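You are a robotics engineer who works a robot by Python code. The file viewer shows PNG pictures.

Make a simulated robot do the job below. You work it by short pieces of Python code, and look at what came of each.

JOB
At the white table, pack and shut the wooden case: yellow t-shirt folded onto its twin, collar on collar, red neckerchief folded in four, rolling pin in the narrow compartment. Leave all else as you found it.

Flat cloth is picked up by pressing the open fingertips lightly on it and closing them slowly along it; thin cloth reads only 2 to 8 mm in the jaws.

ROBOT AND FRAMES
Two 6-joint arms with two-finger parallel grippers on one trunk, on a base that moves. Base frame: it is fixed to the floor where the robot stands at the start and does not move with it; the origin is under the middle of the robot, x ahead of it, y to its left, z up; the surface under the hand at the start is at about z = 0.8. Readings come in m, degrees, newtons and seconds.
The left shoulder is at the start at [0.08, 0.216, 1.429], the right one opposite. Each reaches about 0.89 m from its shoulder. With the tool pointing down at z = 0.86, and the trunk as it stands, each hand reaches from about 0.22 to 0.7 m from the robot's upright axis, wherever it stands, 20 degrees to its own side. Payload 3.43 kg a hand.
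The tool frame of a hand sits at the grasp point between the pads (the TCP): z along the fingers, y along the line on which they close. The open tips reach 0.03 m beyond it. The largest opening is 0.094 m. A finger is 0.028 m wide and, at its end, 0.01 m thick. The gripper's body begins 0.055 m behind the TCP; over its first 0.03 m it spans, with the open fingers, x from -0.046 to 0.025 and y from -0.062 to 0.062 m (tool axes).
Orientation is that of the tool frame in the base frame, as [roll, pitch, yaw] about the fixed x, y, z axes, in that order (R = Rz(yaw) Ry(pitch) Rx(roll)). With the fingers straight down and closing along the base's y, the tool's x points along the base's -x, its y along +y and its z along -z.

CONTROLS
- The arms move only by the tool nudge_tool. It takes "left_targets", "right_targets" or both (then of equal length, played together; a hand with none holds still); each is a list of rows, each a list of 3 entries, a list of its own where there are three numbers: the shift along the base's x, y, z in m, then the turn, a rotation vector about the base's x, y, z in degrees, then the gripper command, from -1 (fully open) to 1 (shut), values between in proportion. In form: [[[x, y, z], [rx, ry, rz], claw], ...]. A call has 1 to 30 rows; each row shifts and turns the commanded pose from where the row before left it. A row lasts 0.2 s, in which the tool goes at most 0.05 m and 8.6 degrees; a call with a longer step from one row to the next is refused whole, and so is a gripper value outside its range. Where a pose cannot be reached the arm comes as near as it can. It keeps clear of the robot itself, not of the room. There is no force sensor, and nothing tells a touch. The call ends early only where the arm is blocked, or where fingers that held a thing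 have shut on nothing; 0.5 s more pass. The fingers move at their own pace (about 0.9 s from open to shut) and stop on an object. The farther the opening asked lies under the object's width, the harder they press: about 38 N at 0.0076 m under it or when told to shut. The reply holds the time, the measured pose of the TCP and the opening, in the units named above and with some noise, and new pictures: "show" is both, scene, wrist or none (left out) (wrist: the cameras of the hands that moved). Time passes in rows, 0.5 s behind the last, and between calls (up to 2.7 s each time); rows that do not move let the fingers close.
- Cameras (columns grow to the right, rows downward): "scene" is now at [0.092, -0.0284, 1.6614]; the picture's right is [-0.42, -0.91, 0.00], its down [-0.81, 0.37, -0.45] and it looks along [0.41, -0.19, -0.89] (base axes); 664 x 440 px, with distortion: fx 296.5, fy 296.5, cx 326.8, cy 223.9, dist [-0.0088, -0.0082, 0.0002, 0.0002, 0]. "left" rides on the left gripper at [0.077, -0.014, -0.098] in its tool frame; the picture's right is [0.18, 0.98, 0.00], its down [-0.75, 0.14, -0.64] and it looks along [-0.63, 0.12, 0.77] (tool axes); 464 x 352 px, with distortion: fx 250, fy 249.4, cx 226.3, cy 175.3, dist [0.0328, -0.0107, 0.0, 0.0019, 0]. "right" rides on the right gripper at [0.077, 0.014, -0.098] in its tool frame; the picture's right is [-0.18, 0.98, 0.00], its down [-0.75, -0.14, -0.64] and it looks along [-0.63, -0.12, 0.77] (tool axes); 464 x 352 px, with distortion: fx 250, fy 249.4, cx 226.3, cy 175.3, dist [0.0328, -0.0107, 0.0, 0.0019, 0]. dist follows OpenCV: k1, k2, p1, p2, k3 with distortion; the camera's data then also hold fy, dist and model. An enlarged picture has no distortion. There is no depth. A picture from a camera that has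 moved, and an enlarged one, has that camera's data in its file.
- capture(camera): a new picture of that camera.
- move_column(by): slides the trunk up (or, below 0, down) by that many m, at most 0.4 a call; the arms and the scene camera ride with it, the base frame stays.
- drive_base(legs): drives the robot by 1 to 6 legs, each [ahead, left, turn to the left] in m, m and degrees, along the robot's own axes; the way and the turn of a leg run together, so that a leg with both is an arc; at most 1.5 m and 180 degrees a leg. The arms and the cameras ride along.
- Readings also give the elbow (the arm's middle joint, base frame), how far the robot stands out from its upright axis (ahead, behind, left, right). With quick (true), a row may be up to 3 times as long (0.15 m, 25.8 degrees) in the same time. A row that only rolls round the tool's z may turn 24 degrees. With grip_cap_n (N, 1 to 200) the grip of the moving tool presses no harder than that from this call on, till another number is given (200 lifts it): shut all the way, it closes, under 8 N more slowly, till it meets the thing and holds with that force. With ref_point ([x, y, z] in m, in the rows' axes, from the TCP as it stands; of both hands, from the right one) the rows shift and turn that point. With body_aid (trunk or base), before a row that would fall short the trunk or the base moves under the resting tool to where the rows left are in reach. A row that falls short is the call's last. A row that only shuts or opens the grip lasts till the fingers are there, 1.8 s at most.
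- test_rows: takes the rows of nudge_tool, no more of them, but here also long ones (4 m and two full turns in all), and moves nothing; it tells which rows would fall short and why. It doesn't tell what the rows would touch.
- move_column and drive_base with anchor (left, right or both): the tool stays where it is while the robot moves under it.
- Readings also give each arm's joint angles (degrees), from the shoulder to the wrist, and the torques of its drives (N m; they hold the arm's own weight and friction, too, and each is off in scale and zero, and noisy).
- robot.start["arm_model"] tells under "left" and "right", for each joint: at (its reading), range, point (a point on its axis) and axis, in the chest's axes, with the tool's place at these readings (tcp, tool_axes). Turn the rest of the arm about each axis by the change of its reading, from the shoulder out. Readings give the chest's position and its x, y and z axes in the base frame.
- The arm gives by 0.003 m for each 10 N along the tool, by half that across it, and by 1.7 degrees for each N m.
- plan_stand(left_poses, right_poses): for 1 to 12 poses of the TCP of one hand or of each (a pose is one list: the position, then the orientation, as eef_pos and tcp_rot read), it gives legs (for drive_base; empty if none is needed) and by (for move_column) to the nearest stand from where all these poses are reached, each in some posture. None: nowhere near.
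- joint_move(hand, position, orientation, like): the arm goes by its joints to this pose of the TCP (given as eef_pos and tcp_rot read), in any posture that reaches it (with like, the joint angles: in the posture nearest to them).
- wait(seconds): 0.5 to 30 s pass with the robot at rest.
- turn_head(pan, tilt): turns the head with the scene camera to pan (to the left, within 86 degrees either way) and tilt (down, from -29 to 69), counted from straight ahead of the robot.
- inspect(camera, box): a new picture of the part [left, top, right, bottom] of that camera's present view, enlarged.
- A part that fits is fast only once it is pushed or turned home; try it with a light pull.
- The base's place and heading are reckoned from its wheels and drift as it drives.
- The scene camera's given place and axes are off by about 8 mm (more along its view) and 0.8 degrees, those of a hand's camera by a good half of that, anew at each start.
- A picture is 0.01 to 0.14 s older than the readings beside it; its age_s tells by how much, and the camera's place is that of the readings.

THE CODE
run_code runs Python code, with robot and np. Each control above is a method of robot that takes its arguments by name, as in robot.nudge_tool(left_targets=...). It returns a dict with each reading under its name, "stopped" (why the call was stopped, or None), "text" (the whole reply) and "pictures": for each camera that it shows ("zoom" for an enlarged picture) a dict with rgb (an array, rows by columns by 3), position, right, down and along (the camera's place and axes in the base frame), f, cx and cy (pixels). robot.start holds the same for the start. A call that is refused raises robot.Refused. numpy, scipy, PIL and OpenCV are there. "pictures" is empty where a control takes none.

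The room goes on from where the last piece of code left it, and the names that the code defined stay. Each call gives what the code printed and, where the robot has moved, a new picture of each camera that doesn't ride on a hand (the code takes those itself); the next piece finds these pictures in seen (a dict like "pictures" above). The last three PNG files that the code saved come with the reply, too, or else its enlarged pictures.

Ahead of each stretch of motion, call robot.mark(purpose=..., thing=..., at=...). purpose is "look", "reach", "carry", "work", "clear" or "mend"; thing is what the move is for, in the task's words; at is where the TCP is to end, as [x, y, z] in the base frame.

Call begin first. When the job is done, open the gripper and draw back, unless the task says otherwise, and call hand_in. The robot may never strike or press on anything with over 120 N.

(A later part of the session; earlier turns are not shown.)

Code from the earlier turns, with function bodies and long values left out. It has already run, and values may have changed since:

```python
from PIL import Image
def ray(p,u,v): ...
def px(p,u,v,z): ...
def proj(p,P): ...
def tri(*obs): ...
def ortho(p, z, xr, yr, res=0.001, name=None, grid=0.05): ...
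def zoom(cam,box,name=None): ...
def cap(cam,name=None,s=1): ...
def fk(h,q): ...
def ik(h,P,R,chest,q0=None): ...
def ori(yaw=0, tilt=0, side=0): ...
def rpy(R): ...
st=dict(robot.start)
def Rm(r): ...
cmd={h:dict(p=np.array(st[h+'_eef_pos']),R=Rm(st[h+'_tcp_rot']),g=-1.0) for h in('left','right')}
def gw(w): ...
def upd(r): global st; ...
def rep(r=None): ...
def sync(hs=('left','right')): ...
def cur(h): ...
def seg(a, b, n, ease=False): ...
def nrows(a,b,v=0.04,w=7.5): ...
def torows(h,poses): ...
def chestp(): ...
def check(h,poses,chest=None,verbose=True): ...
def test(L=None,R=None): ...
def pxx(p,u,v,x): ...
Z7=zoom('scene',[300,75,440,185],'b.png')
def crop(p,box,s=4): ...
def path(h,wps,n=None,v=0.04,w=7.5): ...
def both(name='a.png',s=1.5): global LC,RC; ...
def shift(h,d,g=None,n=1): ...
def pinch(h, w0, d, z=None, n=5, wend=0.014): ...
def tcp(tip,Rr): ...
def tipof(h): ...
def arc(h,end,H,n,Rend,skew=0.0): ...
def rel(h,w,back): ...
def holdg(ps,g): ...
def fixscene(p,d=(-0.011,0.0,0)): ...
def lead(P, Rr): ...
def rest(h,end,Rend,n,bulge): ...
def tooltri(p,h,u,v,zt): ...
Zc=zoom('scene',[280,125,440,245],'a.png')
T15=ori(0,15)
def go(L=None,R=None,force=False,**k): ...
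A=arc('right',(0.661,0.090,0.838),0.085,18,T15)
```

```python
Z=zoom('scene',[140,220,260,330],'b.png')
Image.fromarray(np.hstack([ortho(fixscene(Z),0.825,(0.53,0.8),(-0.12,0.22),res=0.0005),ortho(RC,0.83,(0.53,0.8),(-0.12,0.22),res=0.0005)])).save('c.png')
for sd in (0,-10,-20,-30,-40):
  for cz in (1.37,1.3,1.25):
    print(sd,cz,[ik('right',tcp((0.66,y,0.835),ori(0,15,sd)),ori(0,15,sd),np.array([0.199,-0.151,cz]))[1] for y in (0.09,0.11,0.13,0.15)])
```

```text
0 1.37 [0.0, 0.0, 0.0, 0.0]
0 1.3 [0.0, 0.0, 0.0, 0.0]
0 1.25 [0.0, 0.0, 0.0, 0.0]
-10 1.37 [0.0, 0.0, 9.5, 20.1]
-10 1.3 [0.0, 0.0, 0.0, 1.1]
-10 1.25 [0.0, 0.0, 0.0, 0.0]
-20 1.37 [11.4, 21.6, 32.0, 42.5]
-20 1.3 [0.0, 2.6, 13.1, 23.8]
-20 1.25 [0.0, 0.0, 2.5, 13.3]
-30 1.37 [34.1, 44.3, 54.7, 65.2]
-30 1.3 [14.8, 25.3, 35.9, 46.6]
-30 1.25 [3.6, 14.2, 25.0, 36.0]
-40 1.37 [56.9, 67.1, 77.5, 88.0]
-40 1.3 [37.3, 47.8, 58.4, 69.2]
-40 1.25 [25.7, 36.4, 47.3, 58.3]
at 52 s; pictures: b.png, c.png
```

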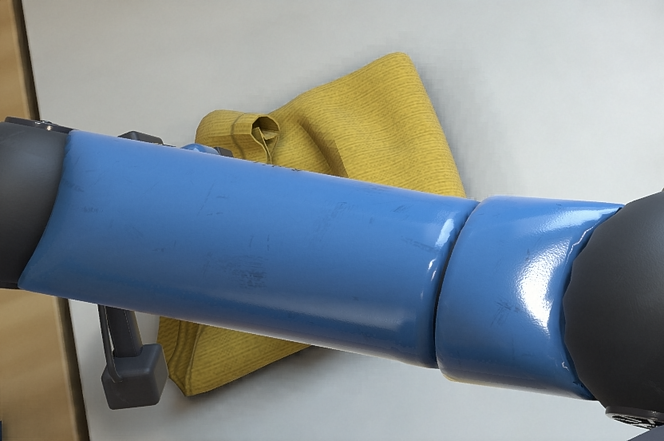

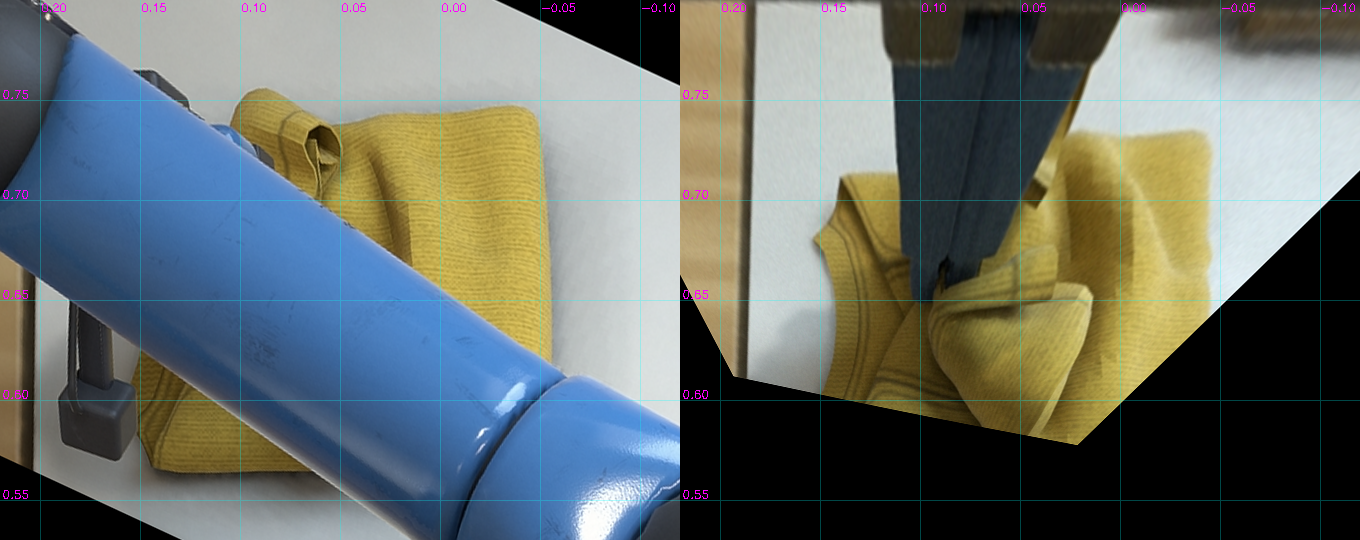

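```python
g=gw(0.026)
R=[(cmd['right']['p'].copy(),T15,g)]
R+=seg(R[-1],(tcp((0.661,0.12,0.833),T15),T15,g),2)
R+=seg(R[-1],(tcp((0.661,0.155,0.833),T15),T15,g),2)
R+=seg(R[-1],(tcp((0.659,0.16,0.865),T15),T15,g),1)
R+=seg(R[-1],(tcp((0.659,0.14,0.89),T15),T15,g),1)
robot.mark(purpose='work',thing='yellow t-shirt',at=R[-1][0].tolist())
r=go(None,R)
both()
Z=zoom('scene',[110,200,270,350],'b.png')
```

```text
Traceback (most recent call last):
  File "code36", line 9, in <module>
    r=go(None,R)
  File "code31", line 12, in go
    assert 'every row is in reach' in t,t
           ^^^^^^^^^^^^^^^^^^^^^^^^^^^^
AssertionError: right hand would fall short: row 4, 5, 6 (row 4: the arm would meet the robot's body; short by 0.018 m and 0.0 degrees; no clear posture reaches the last pose from here; it does with the base 0.0 m ahead and 0.1 to the left; it does with the tool turned by [14.0, 0.0, 4.0] degrees about the base axes; with body_aid the robot looks for a place from which the rows are in reach)
at 52 s; pictures: scene
```

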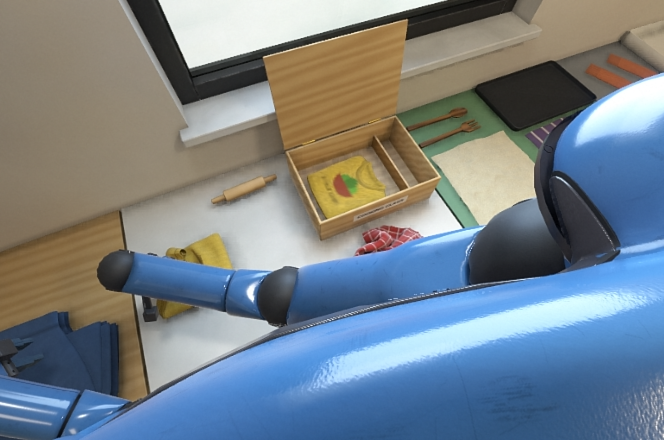

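```python
R=[(cmd['right']['p'].copy(),T15,g)]
a=ori(0,15,8);b=ori(0,15,16)
R+=seg(R[-1],(tcp((0.661,0.12,0.835),a),a,g),2)
R+=seg(R[-1],(tcp((0.661,0.158,0.837),b),b,g),2)
R+=seg(R[-1],(tcp((0.659,0.16,0.865),b),b,g),1)
R+=seg(R[-1],(tcp((0.659,0.135,0.89),a),a,g),2)
r=go(None,R)
both()
Z=zoom('scene',[110,200,270,350],'b.png')
```

```text
t 54.3 stopped None base [0.2005, -0.15, -0.3] chest [0.1992, -0.1509, 1.3687]
  left [0.5694, 0.3607, 0.9588] [164.4, 4.3, 104.4] w 0.0299 err [-0.6  0.7 -1.2] 0.2 q [52.1, 8.4, 0.0, 114.2, 13.8, -112.1, -120.6] tq [-1.46, 16.35, -1.38, 5.9, 0.0, -0.1, 0.1]
  right [0.651, 0.1311, 0.9181] [171.8, 14.9, 177.9] w 0.0259 err [-0.2  0.1 -0.6] 0.1 q [-56.0, 37.3, 0.0, 61.4, -8.1, -83.8, 56.7] tq [0.15, 19.94, -0.76, 8.06, -0.25, 0.17, -0.16]
at 55 s; pictures: scene, a.png, b.png
```

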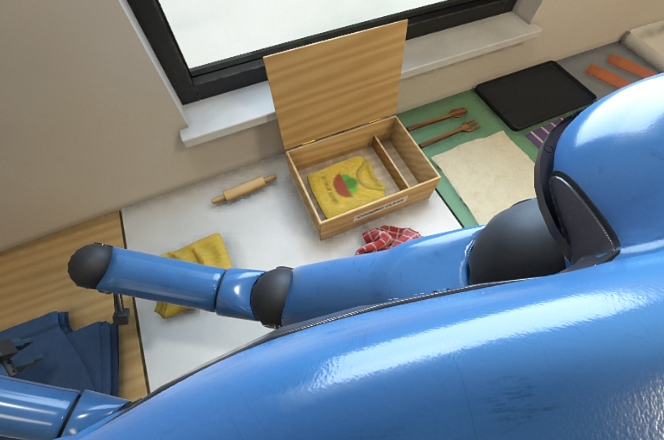

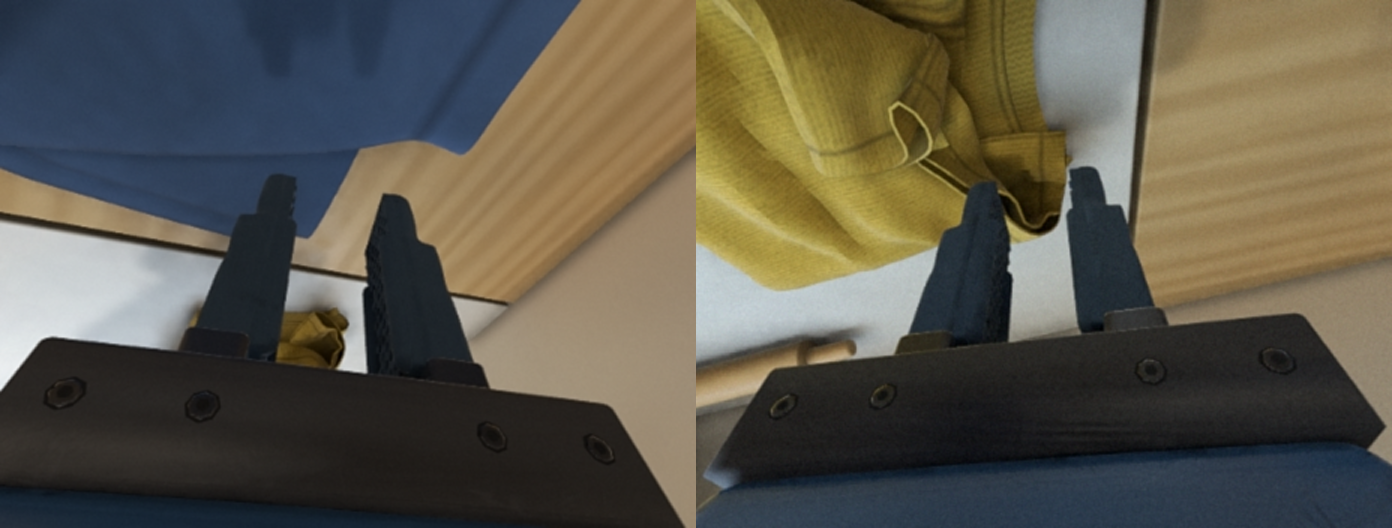

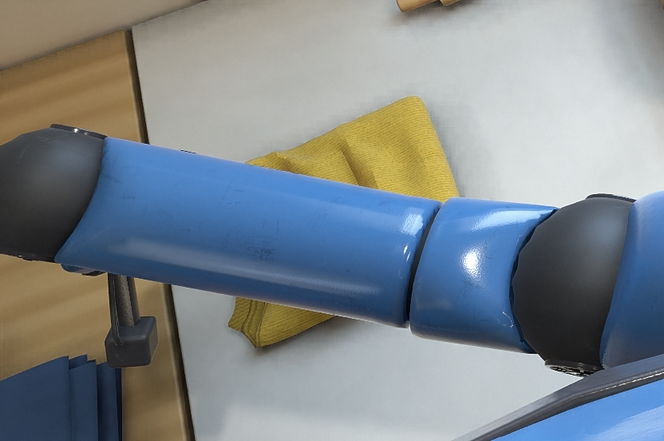

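```python
Zl=zoom('left',[150,175,270,265],'a.png')
Zr=zoom('right',[0,0,290,220],'b.png')
Image.fromarray(np.hstack([ortho(RC,0.825,(0.53,0.8),(-0.08,0.22),res=0.0005),ortho(RC,0.85,(0.53,0.8),(-0.08,0.22),res=0.0005)])).save('c.png')
print(RC['position'],LC['position'])
```

```text
[0.5512 0.1355 0.9933] [0.511  0.4314 1.0428]
at 55 s; pictures: a.png, b.png, c.png
```

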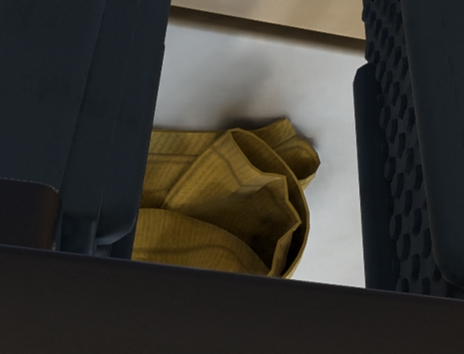

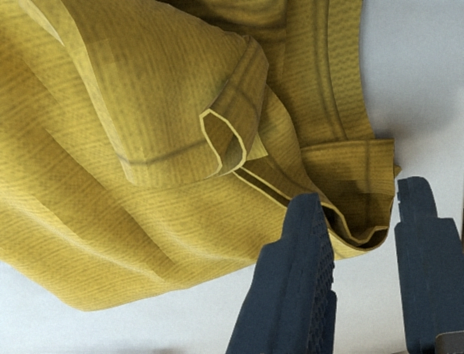

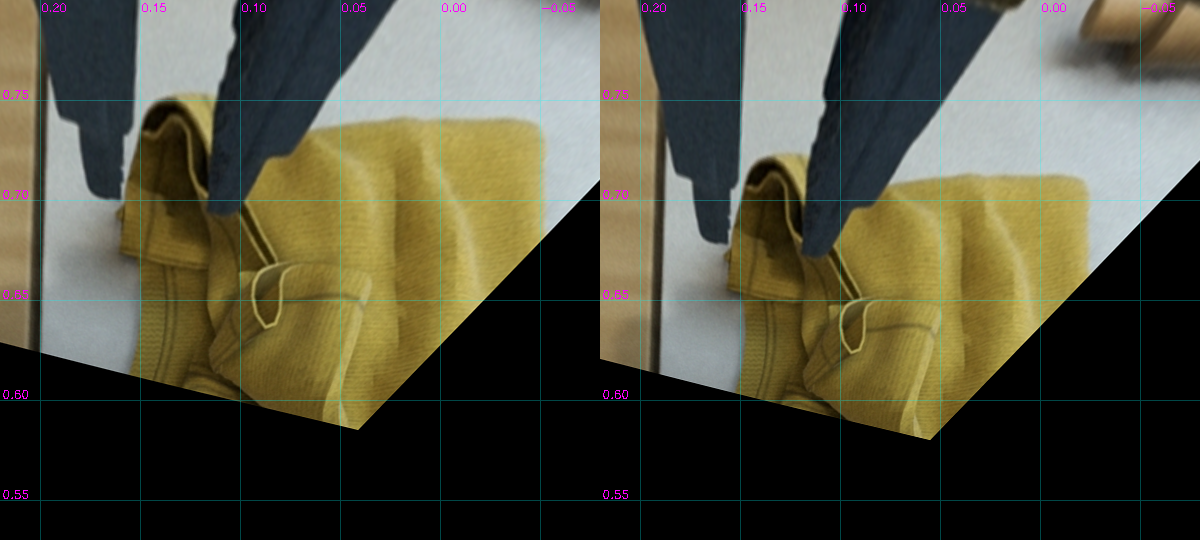

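```python
g=gw(0.062)
robot.mark(purpose='reach',thing='yellow t-shirt',at=[0.651,-0.03,0.835])
R=holdg(path('right',[(tcp((0.659,0.01,0.892),T15),T15,g),(tcp((0.659,-0.03,0.868),T15),T15,g)],[4,2]),g)
r=go(None,R)
both()
Z=zoom('scene',[110,200,270,350],'b.png')
Image.fromarray(np.hstack([ortho(fixscene(Z),0.82,(0.53,0.8),(-0.12,0.22),res=0.0005),ortho(RC,0.82,(0.53,0.8),(-0.12,0.22),res=0.0005)])).save('c.png')
```

```text
t 56.7 stopped None base [0.2005, -0.15, -0.3] chest [0.1991, -0.1513, 1.3687]
  left [0.5693, 0.3604, 0.9591] [164.4, 4.3, 104.4] w 0.0299 err [-0.7  0.4 -0.9] 0.2 q [52.1, 8.4, 0.0, 114.2, 13.8, -112.1, -120.6] tq [-1.21, 16.41, -1.58, 4.86, -0.04, -0.11, 0.14]
  right [0.6512, -0.0306, 0.8965] [179.9, 14.7, -179.9] w 0.0619 err [-0.  -0.6 -0.5] 0.3 q [-46.5, 18.5, 0.0, 88.6, -10.6, -96.6, 44.0] tq [0.03, 15.01, -0.82, 7.5, -0.28, 0.15, -0.11]
at 57 s; pictures: scene, a.png, b.png, c.png
```

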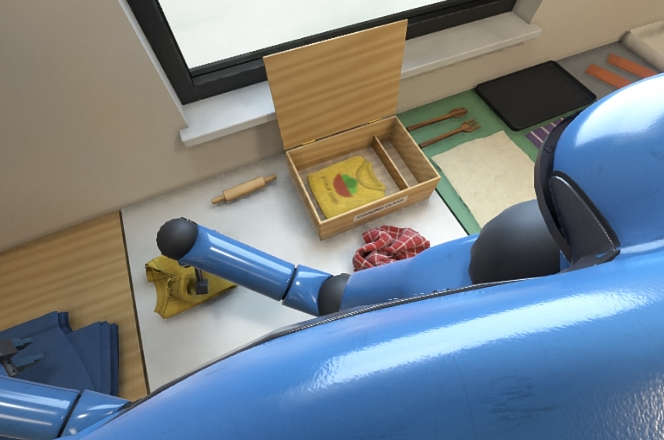

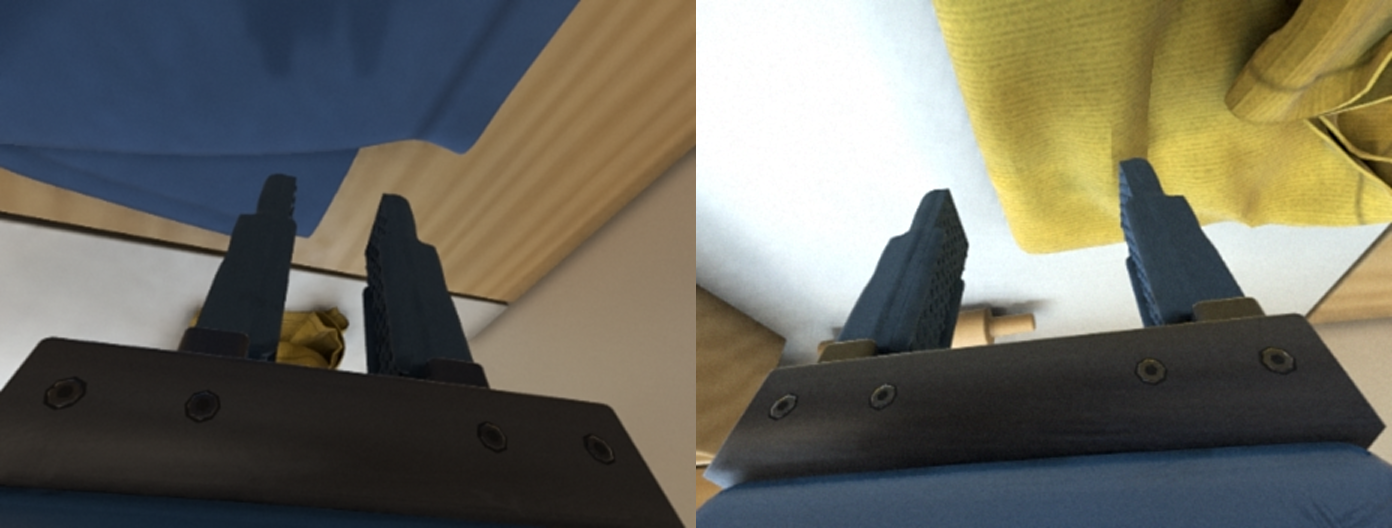

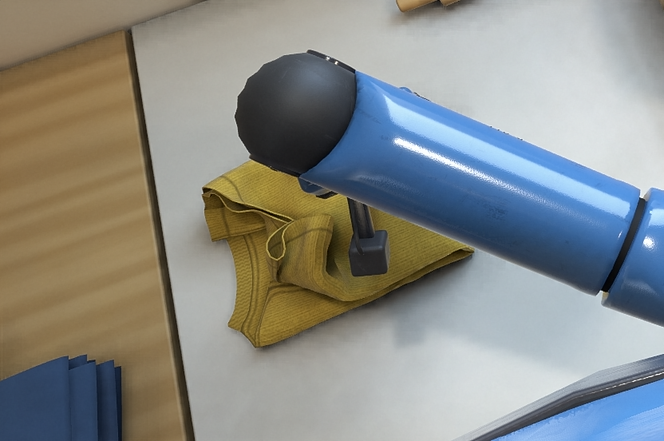

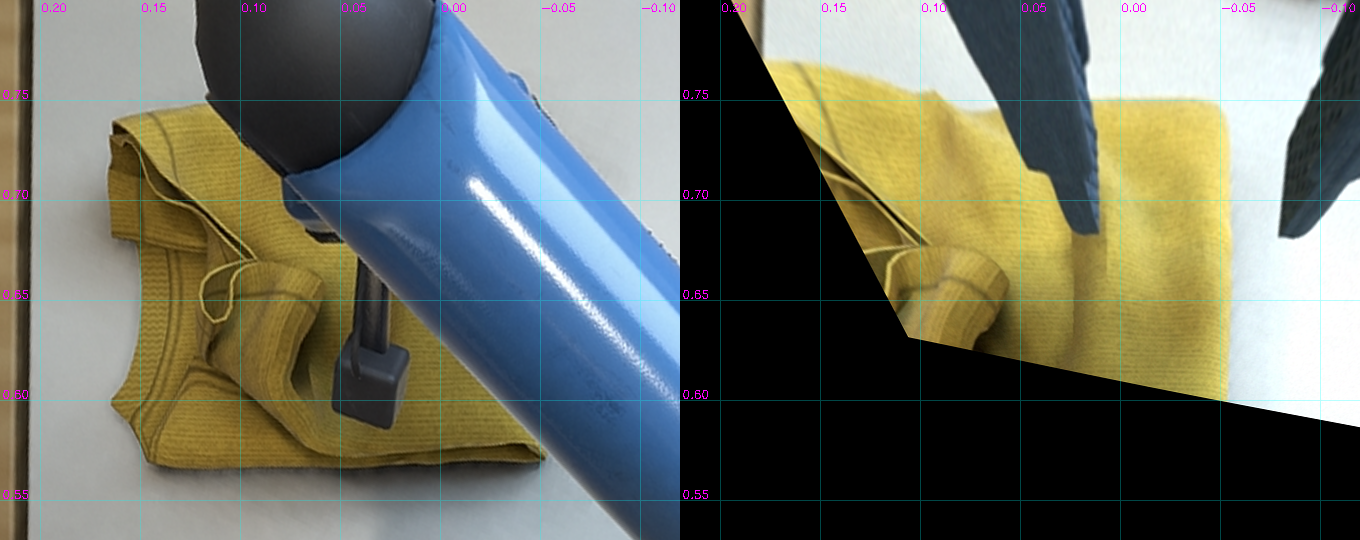

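```python
R=path('right',[(tcp((0.661,-0.029,0.825),T15),T15,g),(tcp((0.661,-0.029,0.8045),T15),T15,g)],[2,3])
r=go(None,R)
both()
print('tip',np.array(st['right_eef_pos'])+0.03*Rm(st['right_tcp_rot'])[:,2])
```

```text
t 58.1 stopped None base [0.2005, -0.1501, -0.3] chest [0.1974, -0.1522, 1.3689]
  left [0.5682, 0.3597, 0.9597] [164.3, 4.3, 104.4] w 0.0299 err [-1.8 -0.3 -0.3] 0.3 q [52.1, 8.4, 0.0, 114.2, 13.8, -112.0, -120.6] tq [-1.35, 16.45, -1.82, 4.98, 0.02, -0.02, 0.04]
  right [0.6531, -0.0286, 0.8393] [179.3, 14.9, 180.0] w 0.0619 err [-0.1  0.4  5.8] 0.7 q [-46.4, 18.0, 0.0, 78.9, -10.2, -86.0, 45.9] tq [0.11, 9.27, -0.8, 3.83, 0.26, -0.09, -0.28]
tip [ 0.66081341 -0.02823349  0.81031088]
at 58 s; pictures: scene, a.png
```

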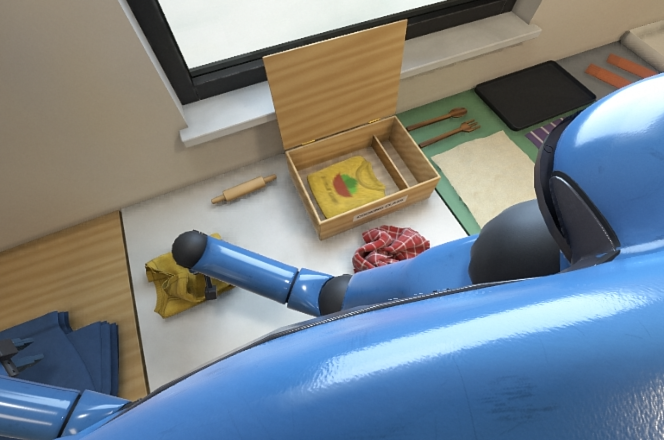

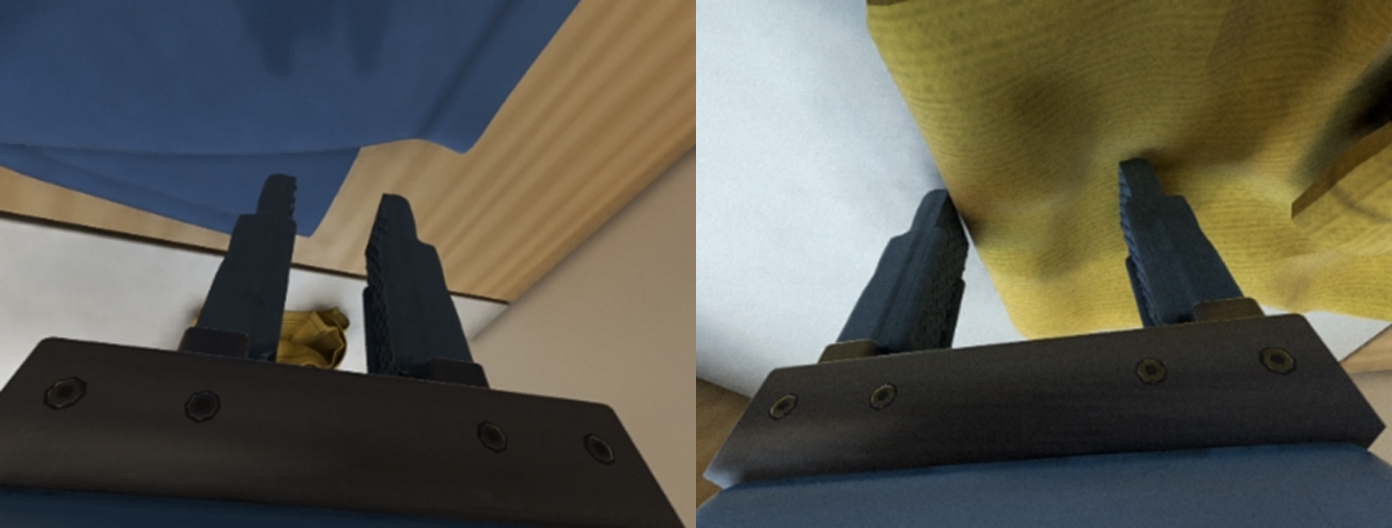

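```python
def pinch_about(h,fixed,Rs,ws,sgn):
    # fixed: inner face tip point of the finger that stays; sgn: +1 if that finger is on tool +y
    out=[]
    for Rr,w in zip(Rs,ws):
        out.append((np.array(fixed)-sgn*Rr[:,1]*max(w,0.008)/2-0.03*Rr[:,2],Rr,gw(w) if w>0.012 else 1.0))
    return out
ws=[0.062,0.055,0.048,0.041,0.034,0.027,0.020,0.0,0.0,0.0]
Rs=[ori(0,15,s) for s in (5,5.5,6,6,6,5,3,1,0,0)]
R=pinch_about('right',(0.661,0.002,0.8078),Rs,ws,+1)
r=go(None,R)
both()
```

```text
t 61.9 stopped None base [0.2005, -0.15, -0.3] chest [0.1981, -0.1519, 1.3687]
  left [0.5686, 0.36, 0.9596] [164.3, 4.3, 104.4] w 0.0299 err [-1.4  0.  -0.4] 0.3 q [52.1, 8.4, 0.0, 114.2, 13.8, -112.1, -120.6] tq [-1.09, 17.43, -1.52, 5.69, 0.04, -0.1, 0.17]
  right [0.6535, -0.0015, 0.8405] [-180.0, 15.0, -179.9] w 0.0104 err [0.3 0.5 3.7] 0.1 q [-48.8, 21.7, 0.0, 73.6, -11.2, -85.4, 48.4] tq [-0.48, 11.97, -0.88, 4.71, 0.35, 0.3, -0.13]
at 62 s; pictures: scene, a.png
```

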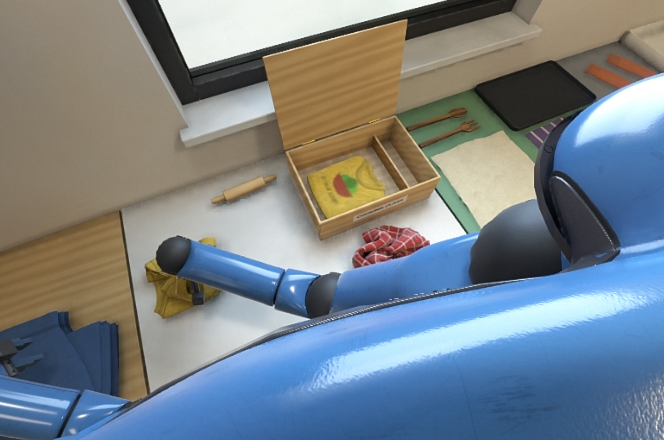

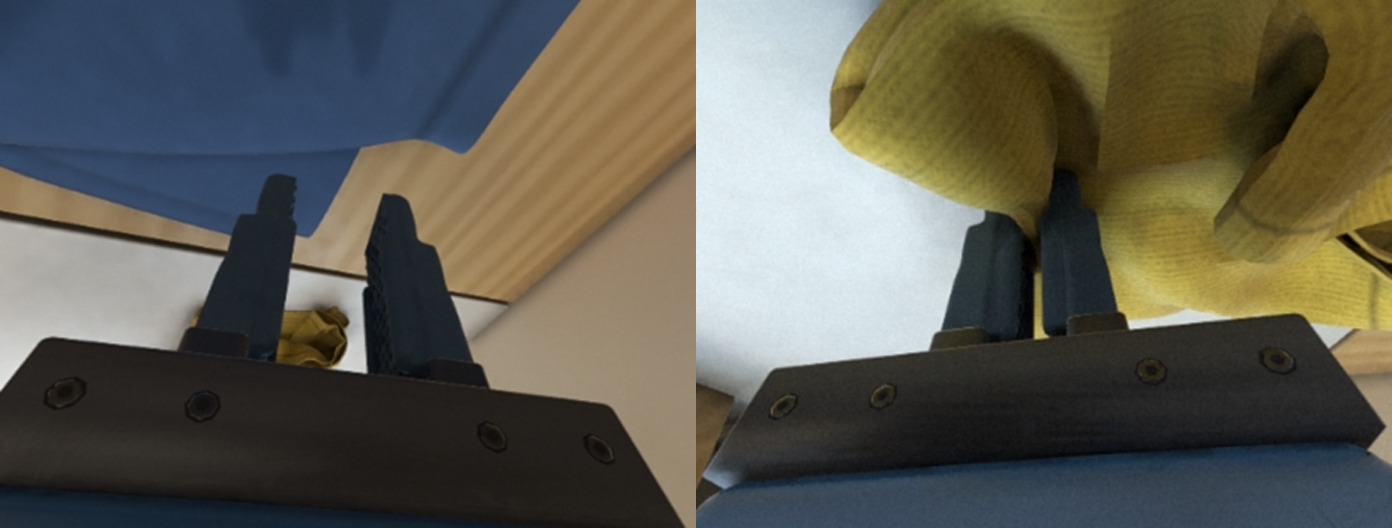

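```python
robot.mark(purpose='carry',thing='yellow t-shirt',at=[0.727,-0.40,0.90])
def column(by):
    z0=st['chest position'][2]
    r=upd(robot.move_column(by=by))
    dz=r['chest position'][2]-z0
    for h in cmd: cmd[h]['p']=cmd[h]['p']+[0,0,by if abs(dz-by)<0.003 else dz]
    rep()
    if r['stopped']: raise RuntimeError(r['text'])
column(0.135)
R=path('right',[(tcp((0.668,-0.02,1.02),T15),T15,1.0),(tcp((0.69,-0.10,1.09),T15),T15,1.0),(tcp((0.715,-0.20,1.105),T15),T15,1.0)],[3,4,3])
r=go(None,R)
both()
Z=zoom('scene',[150,120,370,300],'b.png')
```

```text
t 64.2 stopped None base [0.2005, -0.15, -0.3] chest [0.1994, -0.151, 1.503]
  left [0.5699, 0.36, 1.0934] [164.4, 4.3, 104.4] w 0.0299 err [-0.1  0.  -1.6] 0.2 q [52.0, 8.4, 0.0, 114.3, 13.8, -112.1, -120.5] tq [-1.16, 17.21, -1.38, 5.76, 0.01, -0.22, 0.07]
  right [0.6533, -0.0015, 0.9716] [-179.8, 14.8, -179.9] w 0.0101 err [ 0.1  0.5 -0.2] 0.3 q [-48.8, 21.6, 0.0, 73.3, -11.2, -85.1, 48.5] tq [0.37, 15.99, -0.75, 8.22, -0.27, 0.05, -0.2]
t 66.9 stopped None base [0.2005, -0.1501, -0.3] chest [0.1995, -0.1517, 1.5031]
  left [0.5695, 0.3603, 1.0942] [164.4, 4.3, 104.4] w 0.0299 err [-0.5  0.3 -0.8] 0.2 q [52.2, 8.5, 0.0, 114.3, 13.9, -112.2, -120.5] tq [-1.5, 16.66, -1.33, 6.01, -0.06, -0.03, 0.18]
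  right [0.7065, -0.2001, 1.134] [-179.9, 14.8, -179.8] w 0.0101 err [-0.7 -0.1  0. ] 0.3 q [-24.3, 16.4, 0.0, 111.6, -6.7, -114.3, 20.5] tq [0.06, 13.87, -0.77, 6.68, -0.2, 0.31, -0.15]
at 68 s; pictures: scene, a.png, b.png
```

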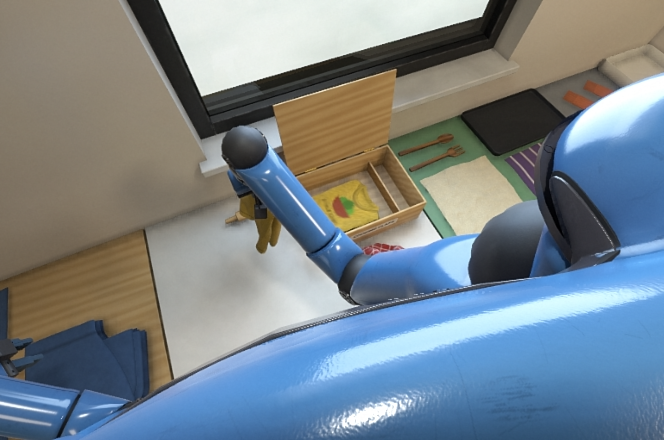

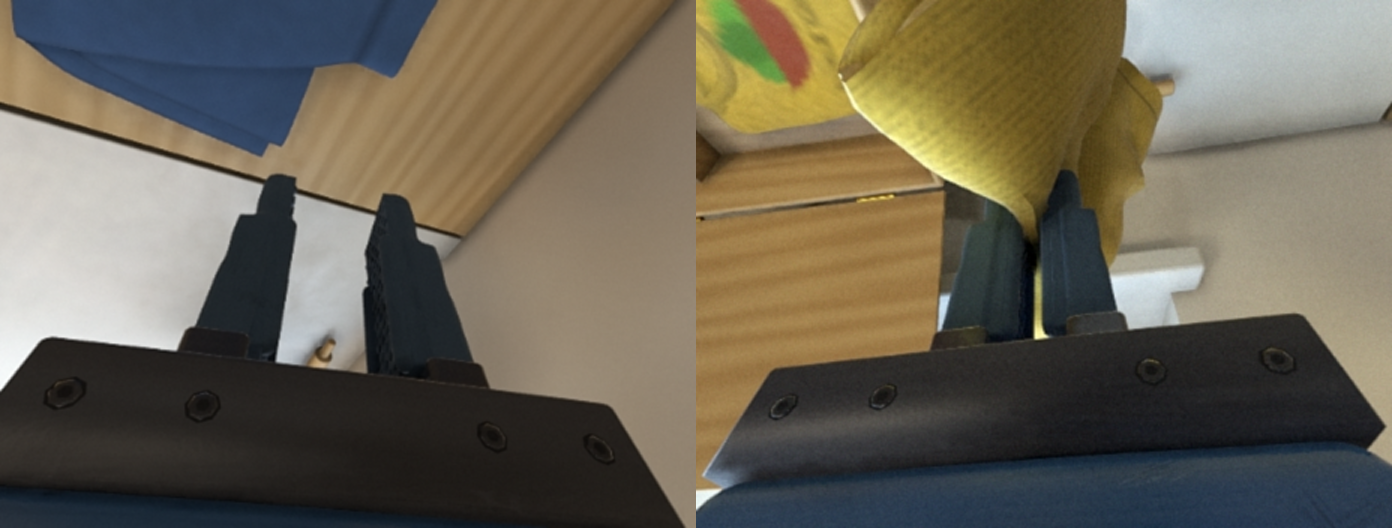

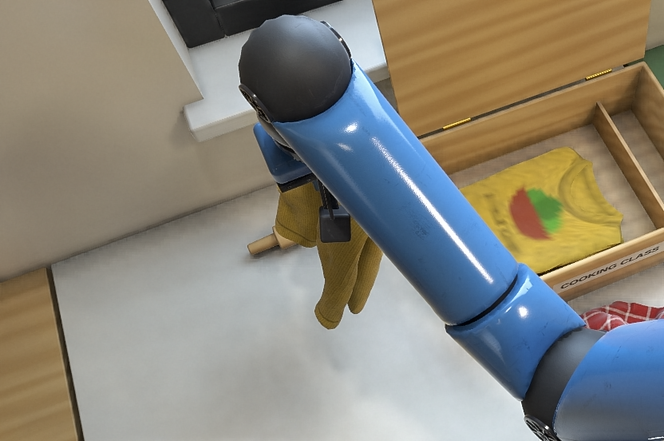

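```python
R=path('right',[(tcp((0.732,-0.30,1.108),T15),T15,1.0),(tcp((0.735,-0.46,1.10),T15),T15,1.0),(tcp((0.733,-0.58,1.085),T15),T15,1.0)],[3,4,4])
r=go(None,R)
both()
Z=zoom('scene',[290,90,450,250],'b.png')
```

```text
t 71.1 stopped None base [0.2005, -0.1501, -0.3] chest [0.1993, -0.151, 1.5031]
  left [0.5694, 0.3607, 1.0941] [164.4, 4.3, 104.4] w 0.0299 err [-0.6  0.7 -0.9] 0.2 q [52.2, 8.5, 0.0, 114.3, 13.8, -112.2, -120.5] tq [-1.43, 16.59, -1.74, 5.44, -0.03, -0.12, 0.15]
  right [0.7247, -0.5795, 1.1138] [-179.8, 14.8, -179.8] w 0.0101 err [-0.5  0.5 -0.2] 0.3 q [28.1, 19.9, 0.0, 102.1, 7.2, -108.7, -25.3] tq [0.05, 14.62, -0.78, 7.68, 0.01, 0.22, -0.12]
at 72 s; pictures: scene, a.png, b.png
```

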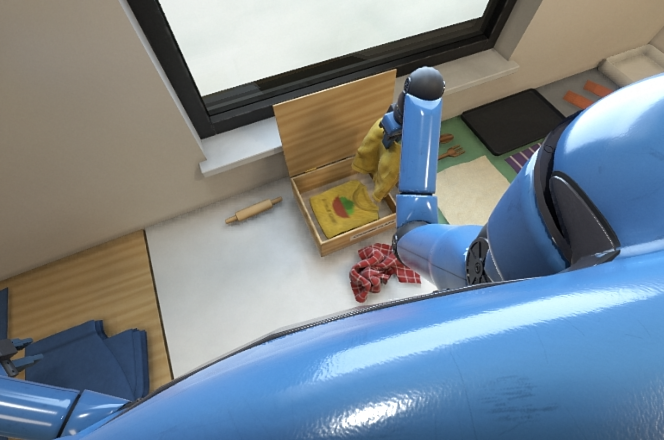

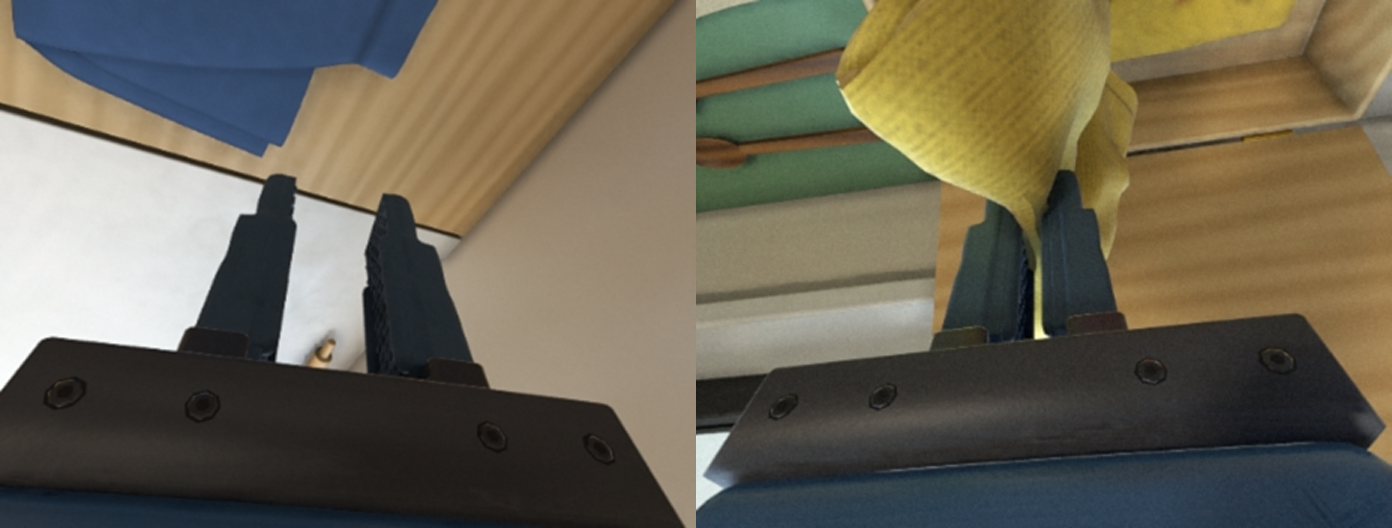

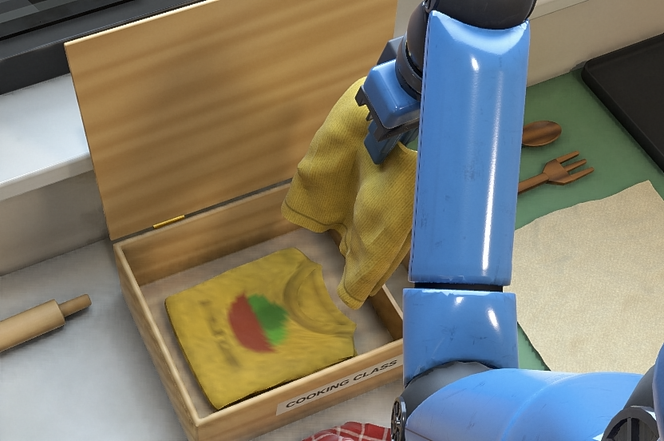

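```python
Zf=fixscene(Z)
for z in (0.91,0.93,0.95):
    print(z,px(Zf,284,215,z).round(3),px(Zf,335,232,z).round(3),px(Zf,356,310,z).round(3))
print('finger',proj(Zf,tipof('right')+[0,0.012,0]))
Za=zoom('scene',[345,110,425,215],'a.png')
# divider top from two scene views
print(tri((fixscene(Zc),375,84),(fixscene(Z7),380,92)))
for z in (0.865,0.875,0.885): print(z,px(fixscene(Zc),375,84,z),px(fixscene(Zc),492,268,z))
print('rim',px(fixscene(Zc),448,19,0.912),px(fixscene(Zc),601,236,0.912),px(fixscene(Zc),70,145,0.912))
print('twin',tri((fixscene(Zc),363,181),(fixscene(Z7),369,186)),tri((fixscene(Zc),414,262),(fixscene(Z7),419,259)),tri((fixscene(Zc),141,228),(fixscene(Z7),152,226)))
```

```text
0.91 [ 0.82 -0.53  0.91] [ 0.77  -0.575  0.91 ] [ 0.66  -0.543  0.91 ]
0.93 [ 0.807 -0.521  0.93 ] [ 0.758 -0.566  0.93 ] [ 0.65  -0.534  0.93 ]
0.95 [ 0.794 -0.513  0.95 ] [ 0.746 -0.556  0.95 ] [ 0.641 -0.526  0.95 ]
finger [368.66192783 158.52313925]
(array([ 0.8377, -0.6074,  0.8822]), [0.0003, 0.0003])
0.865 [ 0.84976979 -0.61707425  0.865     ] [ 0.62781475 -0.60954626  0.865     ]
0.875 [ 0.84261476 -0.61158625  0.875     ] [ 0.623446   -0.60415276  0.875     ]
0.885 [ 0.83545972 -0.60609825  0.885     ] [ 0.61907725 -0.59875926  0.885     ]
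rim [ 0.85570634 -0.68984505  0.912     ] [ 0.59598223 -0.68193037  0.912     ] [ 0.8673806  -0.31988622  0.912     ]
twin (array([ 0.7666, -0.5617,  0.8463]), [0.0001, 0.0001]) (array([ 0.6741, -0.5637,  0.8388]), [0.0002, 0.0002]) (array([ 0.804 , -0.3549,  0.8486]), [0.0004, 0.0004])
at 73 s; pictures: a.png
```

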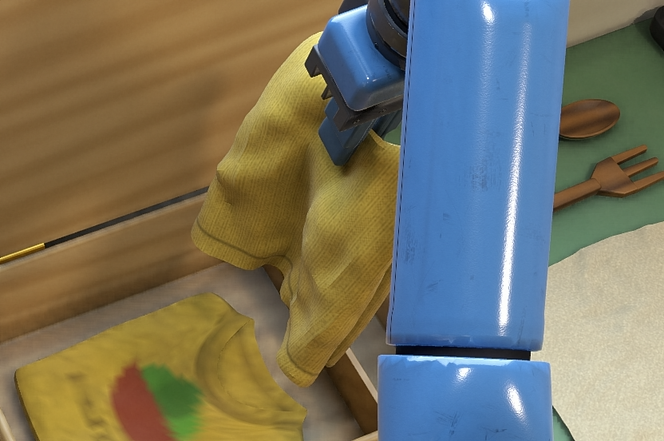

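```python
W=[(0.733,-0.66,1.082),(0.733,-0.69,1.07),(0.733,-0.68,1.025),(0.733,-0.62,0.99),(0.733,-0.55,0.958),(0.733,-0.48,0.922),(0.733,-0.45,0.905)]
R=path('right',[(tcp(w,T15),T15,1.0) for w in W],[2,2,3,3,3,3,2])
robot.mark(purpose='carry',thing='yellow t-shirt',at=[0.725,-0.40,0.90])
r=go(None,R)
both()
Z=zoom('scene',[280,130,430,260],'b.png')
```

```text
t 77.2 stopped None base [0.2005, -0.15, -0.3] chest [0.1993, -0.1511, 1.5031]
  left [0.5694, 0.3607, 1.0941] [164.4, 4.3, 104.4] w 0.0299 err [-0.6  0.7 -0.9] 0.2 q [52.2, 8.5, 0.0, 114.3, 13.8, -112.2, -120.5] tq [-1.32, 16.9, -1.56, 6.0, 0.07, -0.13, 0.1]
  right [0.7247, -0.4493, 0.9336] [-179.8, 14.8, -179.9] w 0.0101 err [-0.5  0.7 -0.4] 0.3 q [11.5, 7.3, 0.0, 86.4, 2.8, -79.1, -12.0] tq [0.69, 11.68, -0.8, 8.21, 0.13, 0.16, -0.22]
at 78 s; pictures: scene, a.png, b.png
```

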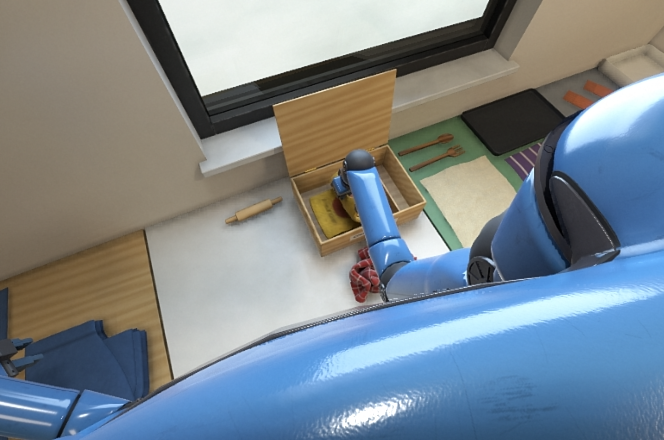

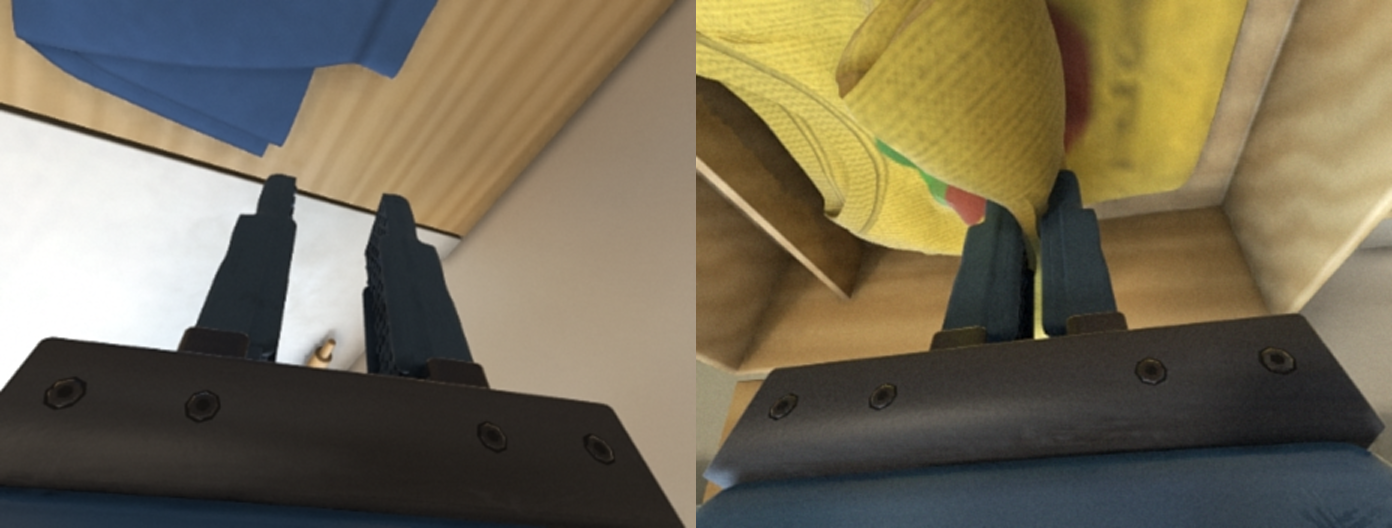

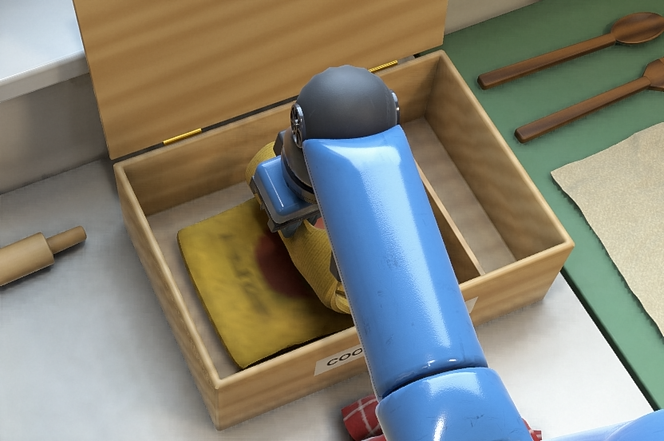

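```python
R_a=RC
Image.fromarray(np.hstack([ortho(RC,0.835,(0.6,0.9),(-0.65,-0.3),res=0.0005),ortho(RC,0.86,(0.6,0.9),(-0.65,-0.3),res=0.0005)])).save('c.png')
Zf=fixscene(Z)
print(RC['position'])
print('twin far-left corner',tri((RC,(1183-696)/1.5,190/1.5),(Zf,177,233)))
print('floor far-left corner',tri((RC,(1224-696)/1.5,208/1.5),(Zf,146,216)))
print('rim far-left inner',tri((RC,(1299-696)/1.5,312/1.5),(Zf,120,167)))
print('divider top far',tri((RC,(851-696)/1.5,296/1.5),(fixscene(Zc),375,84)))
```

```text
[ 0.6255 -0.4346  1.0075]
twin far-left corner (array([ 0.8189, -0.3607,  0.8248]), [0.0003, 0.0003])
floor far-left corner (array([ 0.8428, -0.3344,  0.8316]), [0.0052, 0.0052])
rim far-left inner (array([ 0.8557, -0.3169,  0.9107]), [0.0076, 0.0076])
divider top far (array([ 0.8696, -0.6306,  0.8385]), [0.0013, 0.0013])
at 78 s; pictures: c.png
```

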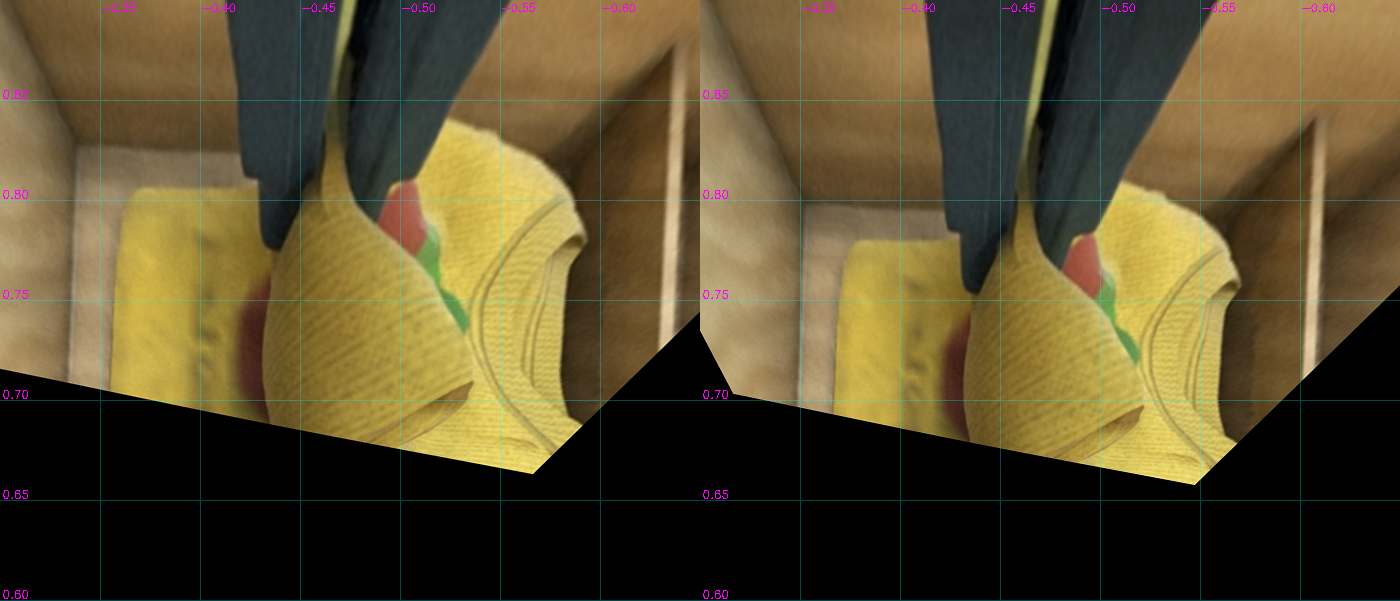

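```python
import itertools
def boxpts(xr,yr,zr,n=5):
    return np.array(list(itertools.product(np.linspace(*xr,n),np.linspace(*yr,9),np.linspace(*zr,n))))
def handpts(h,w):
    s=0.014 if h=='right' else -0.014
    P=[boxpts((-0.046,0.025),(-0.062,0.062),(-0.085,-0.055)),boxpts((-0.05,0.045),(-0.06,0.06),(-0.15,-0.085)),boxpts((-0.05,0.05),(-0.05,0.05),(-0.26,-0.15)),boxpts((0.06,0.10),(s-0.018,s+0.018),(-0.125,-0.085))]
    for sg in(-1,1):
        P.append(boxpts((-0.014,0.014),(sg*w/2,sg*(w/2+0.011)),(0.01,0.03),3));P.append(boxpts((-0.016,0.016),(sg*w/2,sg*(w/2+0.024)),(-0.055,0.005),4))
    return np.vstack(P)
CASE=[((0.60,0.868),(-0.322,-0.308),(0.8,0.913)),((0.596,0.858),(-0.692,-0.676),(0.8,0.913)),((0.594,0.614),(-0.69,-0.308),(0.8,0.913)),((0.848,0.87),(-0.69,-0.308),(0.8,0.913)),((0.6,0.86),(-0.614,-0.598),(0.8,0.88))]
LID=[((0.865,0.93),(-0.695,-0.31),(0.913,1.19))]
def clear(h,poses,obs=None,w=None):
    obs=CASE+LID if obs is None else obs;out=[]
    for P,Rr,g in poses:
        ww=(1-g)/2*0.094 if w is None else w
        Q=handpts(h,max(ww,0.008))@Rr.T+P;m=[]
        for b in obs:
            b=np.array(b);d=np.maximum(np.maximum(b[:,0]-Q,Q-b[:,1]),0);m.append(np.linalg.norm(d,axis=1).min())
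        out.append((round(min(m)*1000),int(np.argmin(m))))
    return out
for sd in (-20,-30,-40,-50):
    Rr=ori(0,15,sd)
    print(sd,[(z,clear('right',[(tcp((0.733,-0.408,z),Rr),Rr,gw(0.025))])[0]) for z in (0.86,0.87,0.88,0.89,0.9,0.91)])
```

```text
-20 [(0.86, (1, 0)), (0.87, (7, 0)), (0.88, (17, 0)), (0.89, (27, 0)), (0.9, (37, 0)), (0.91, (43, 0))]
-30 [(0.86, (0, 0)), (0.87, (0, 0)), (0.88, (2, 0)), (0.89, (12, 0)), (0.9, (22, 0)), (0.91, (32, 0))]
-40 [(0.86, (0, 0)), (0.87, (0, 0)), (0.88, (0, 0)), (0.89, (0, 0)), (0.9, (5, 0)), (0.91, (15, 0))]
-50 [(0.86, (0, 0)), (0.87, (0, 0)), (0.88, (0, 0)), (0.89, (0, 0)), (0.9, (0, 0)), (0.91, (0, 0))]
at 78 s; pictures: none, as the robot has not moved
```

```python
a=ori(0,13,-42)
R=path('right',[(tcp((0.733,-0.418,0.910),a),a,1.0)],[7])
print(clear('right',R))
r=go(None,R)
both()
Z=zoom('scene',[280,130,430,260],'b.png')
ortho(RC,0.845,(0.6,0.9),(-0.65,-0.3),res=0.0005,name='c.png');
```

```text
[(74, 2), (68, 0), (56, 0), (44, 0), (33, 0), (22, 0), (13, 0)]
t 80.0 stopped None base [0.2005, -0.15, -0.3] chest [0.1994, -0.1512, 1.5031]
  left [0.5695, 0.3606, 1.0941] [164.4, 4.3, 104.4] w 0.0299 err [-0.5  0.6 -0.9] 0.2 q [52.2, 8.5, 0.0, 114.3, 13.8, -112.2, -120.5] tq [-1.49, 16.6, -1.33, 4.61, 0.05, -0.16, 0.19]
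  right [0.726, -0.3979, 0.9314] [-137.1, 9.4, -171.1] w 0.0094 err [-0.3  0.5 -0.3] 0.3 q [-14.6, 10.7, 0.0, 72.5, -44.1, -82.1, 15.2] tq [0.74, 11.92, -0.84, 7.76, -0.87, -0.04, -0.25]
at 80 s; pictures: scene, a.png, b.png, c.png
```

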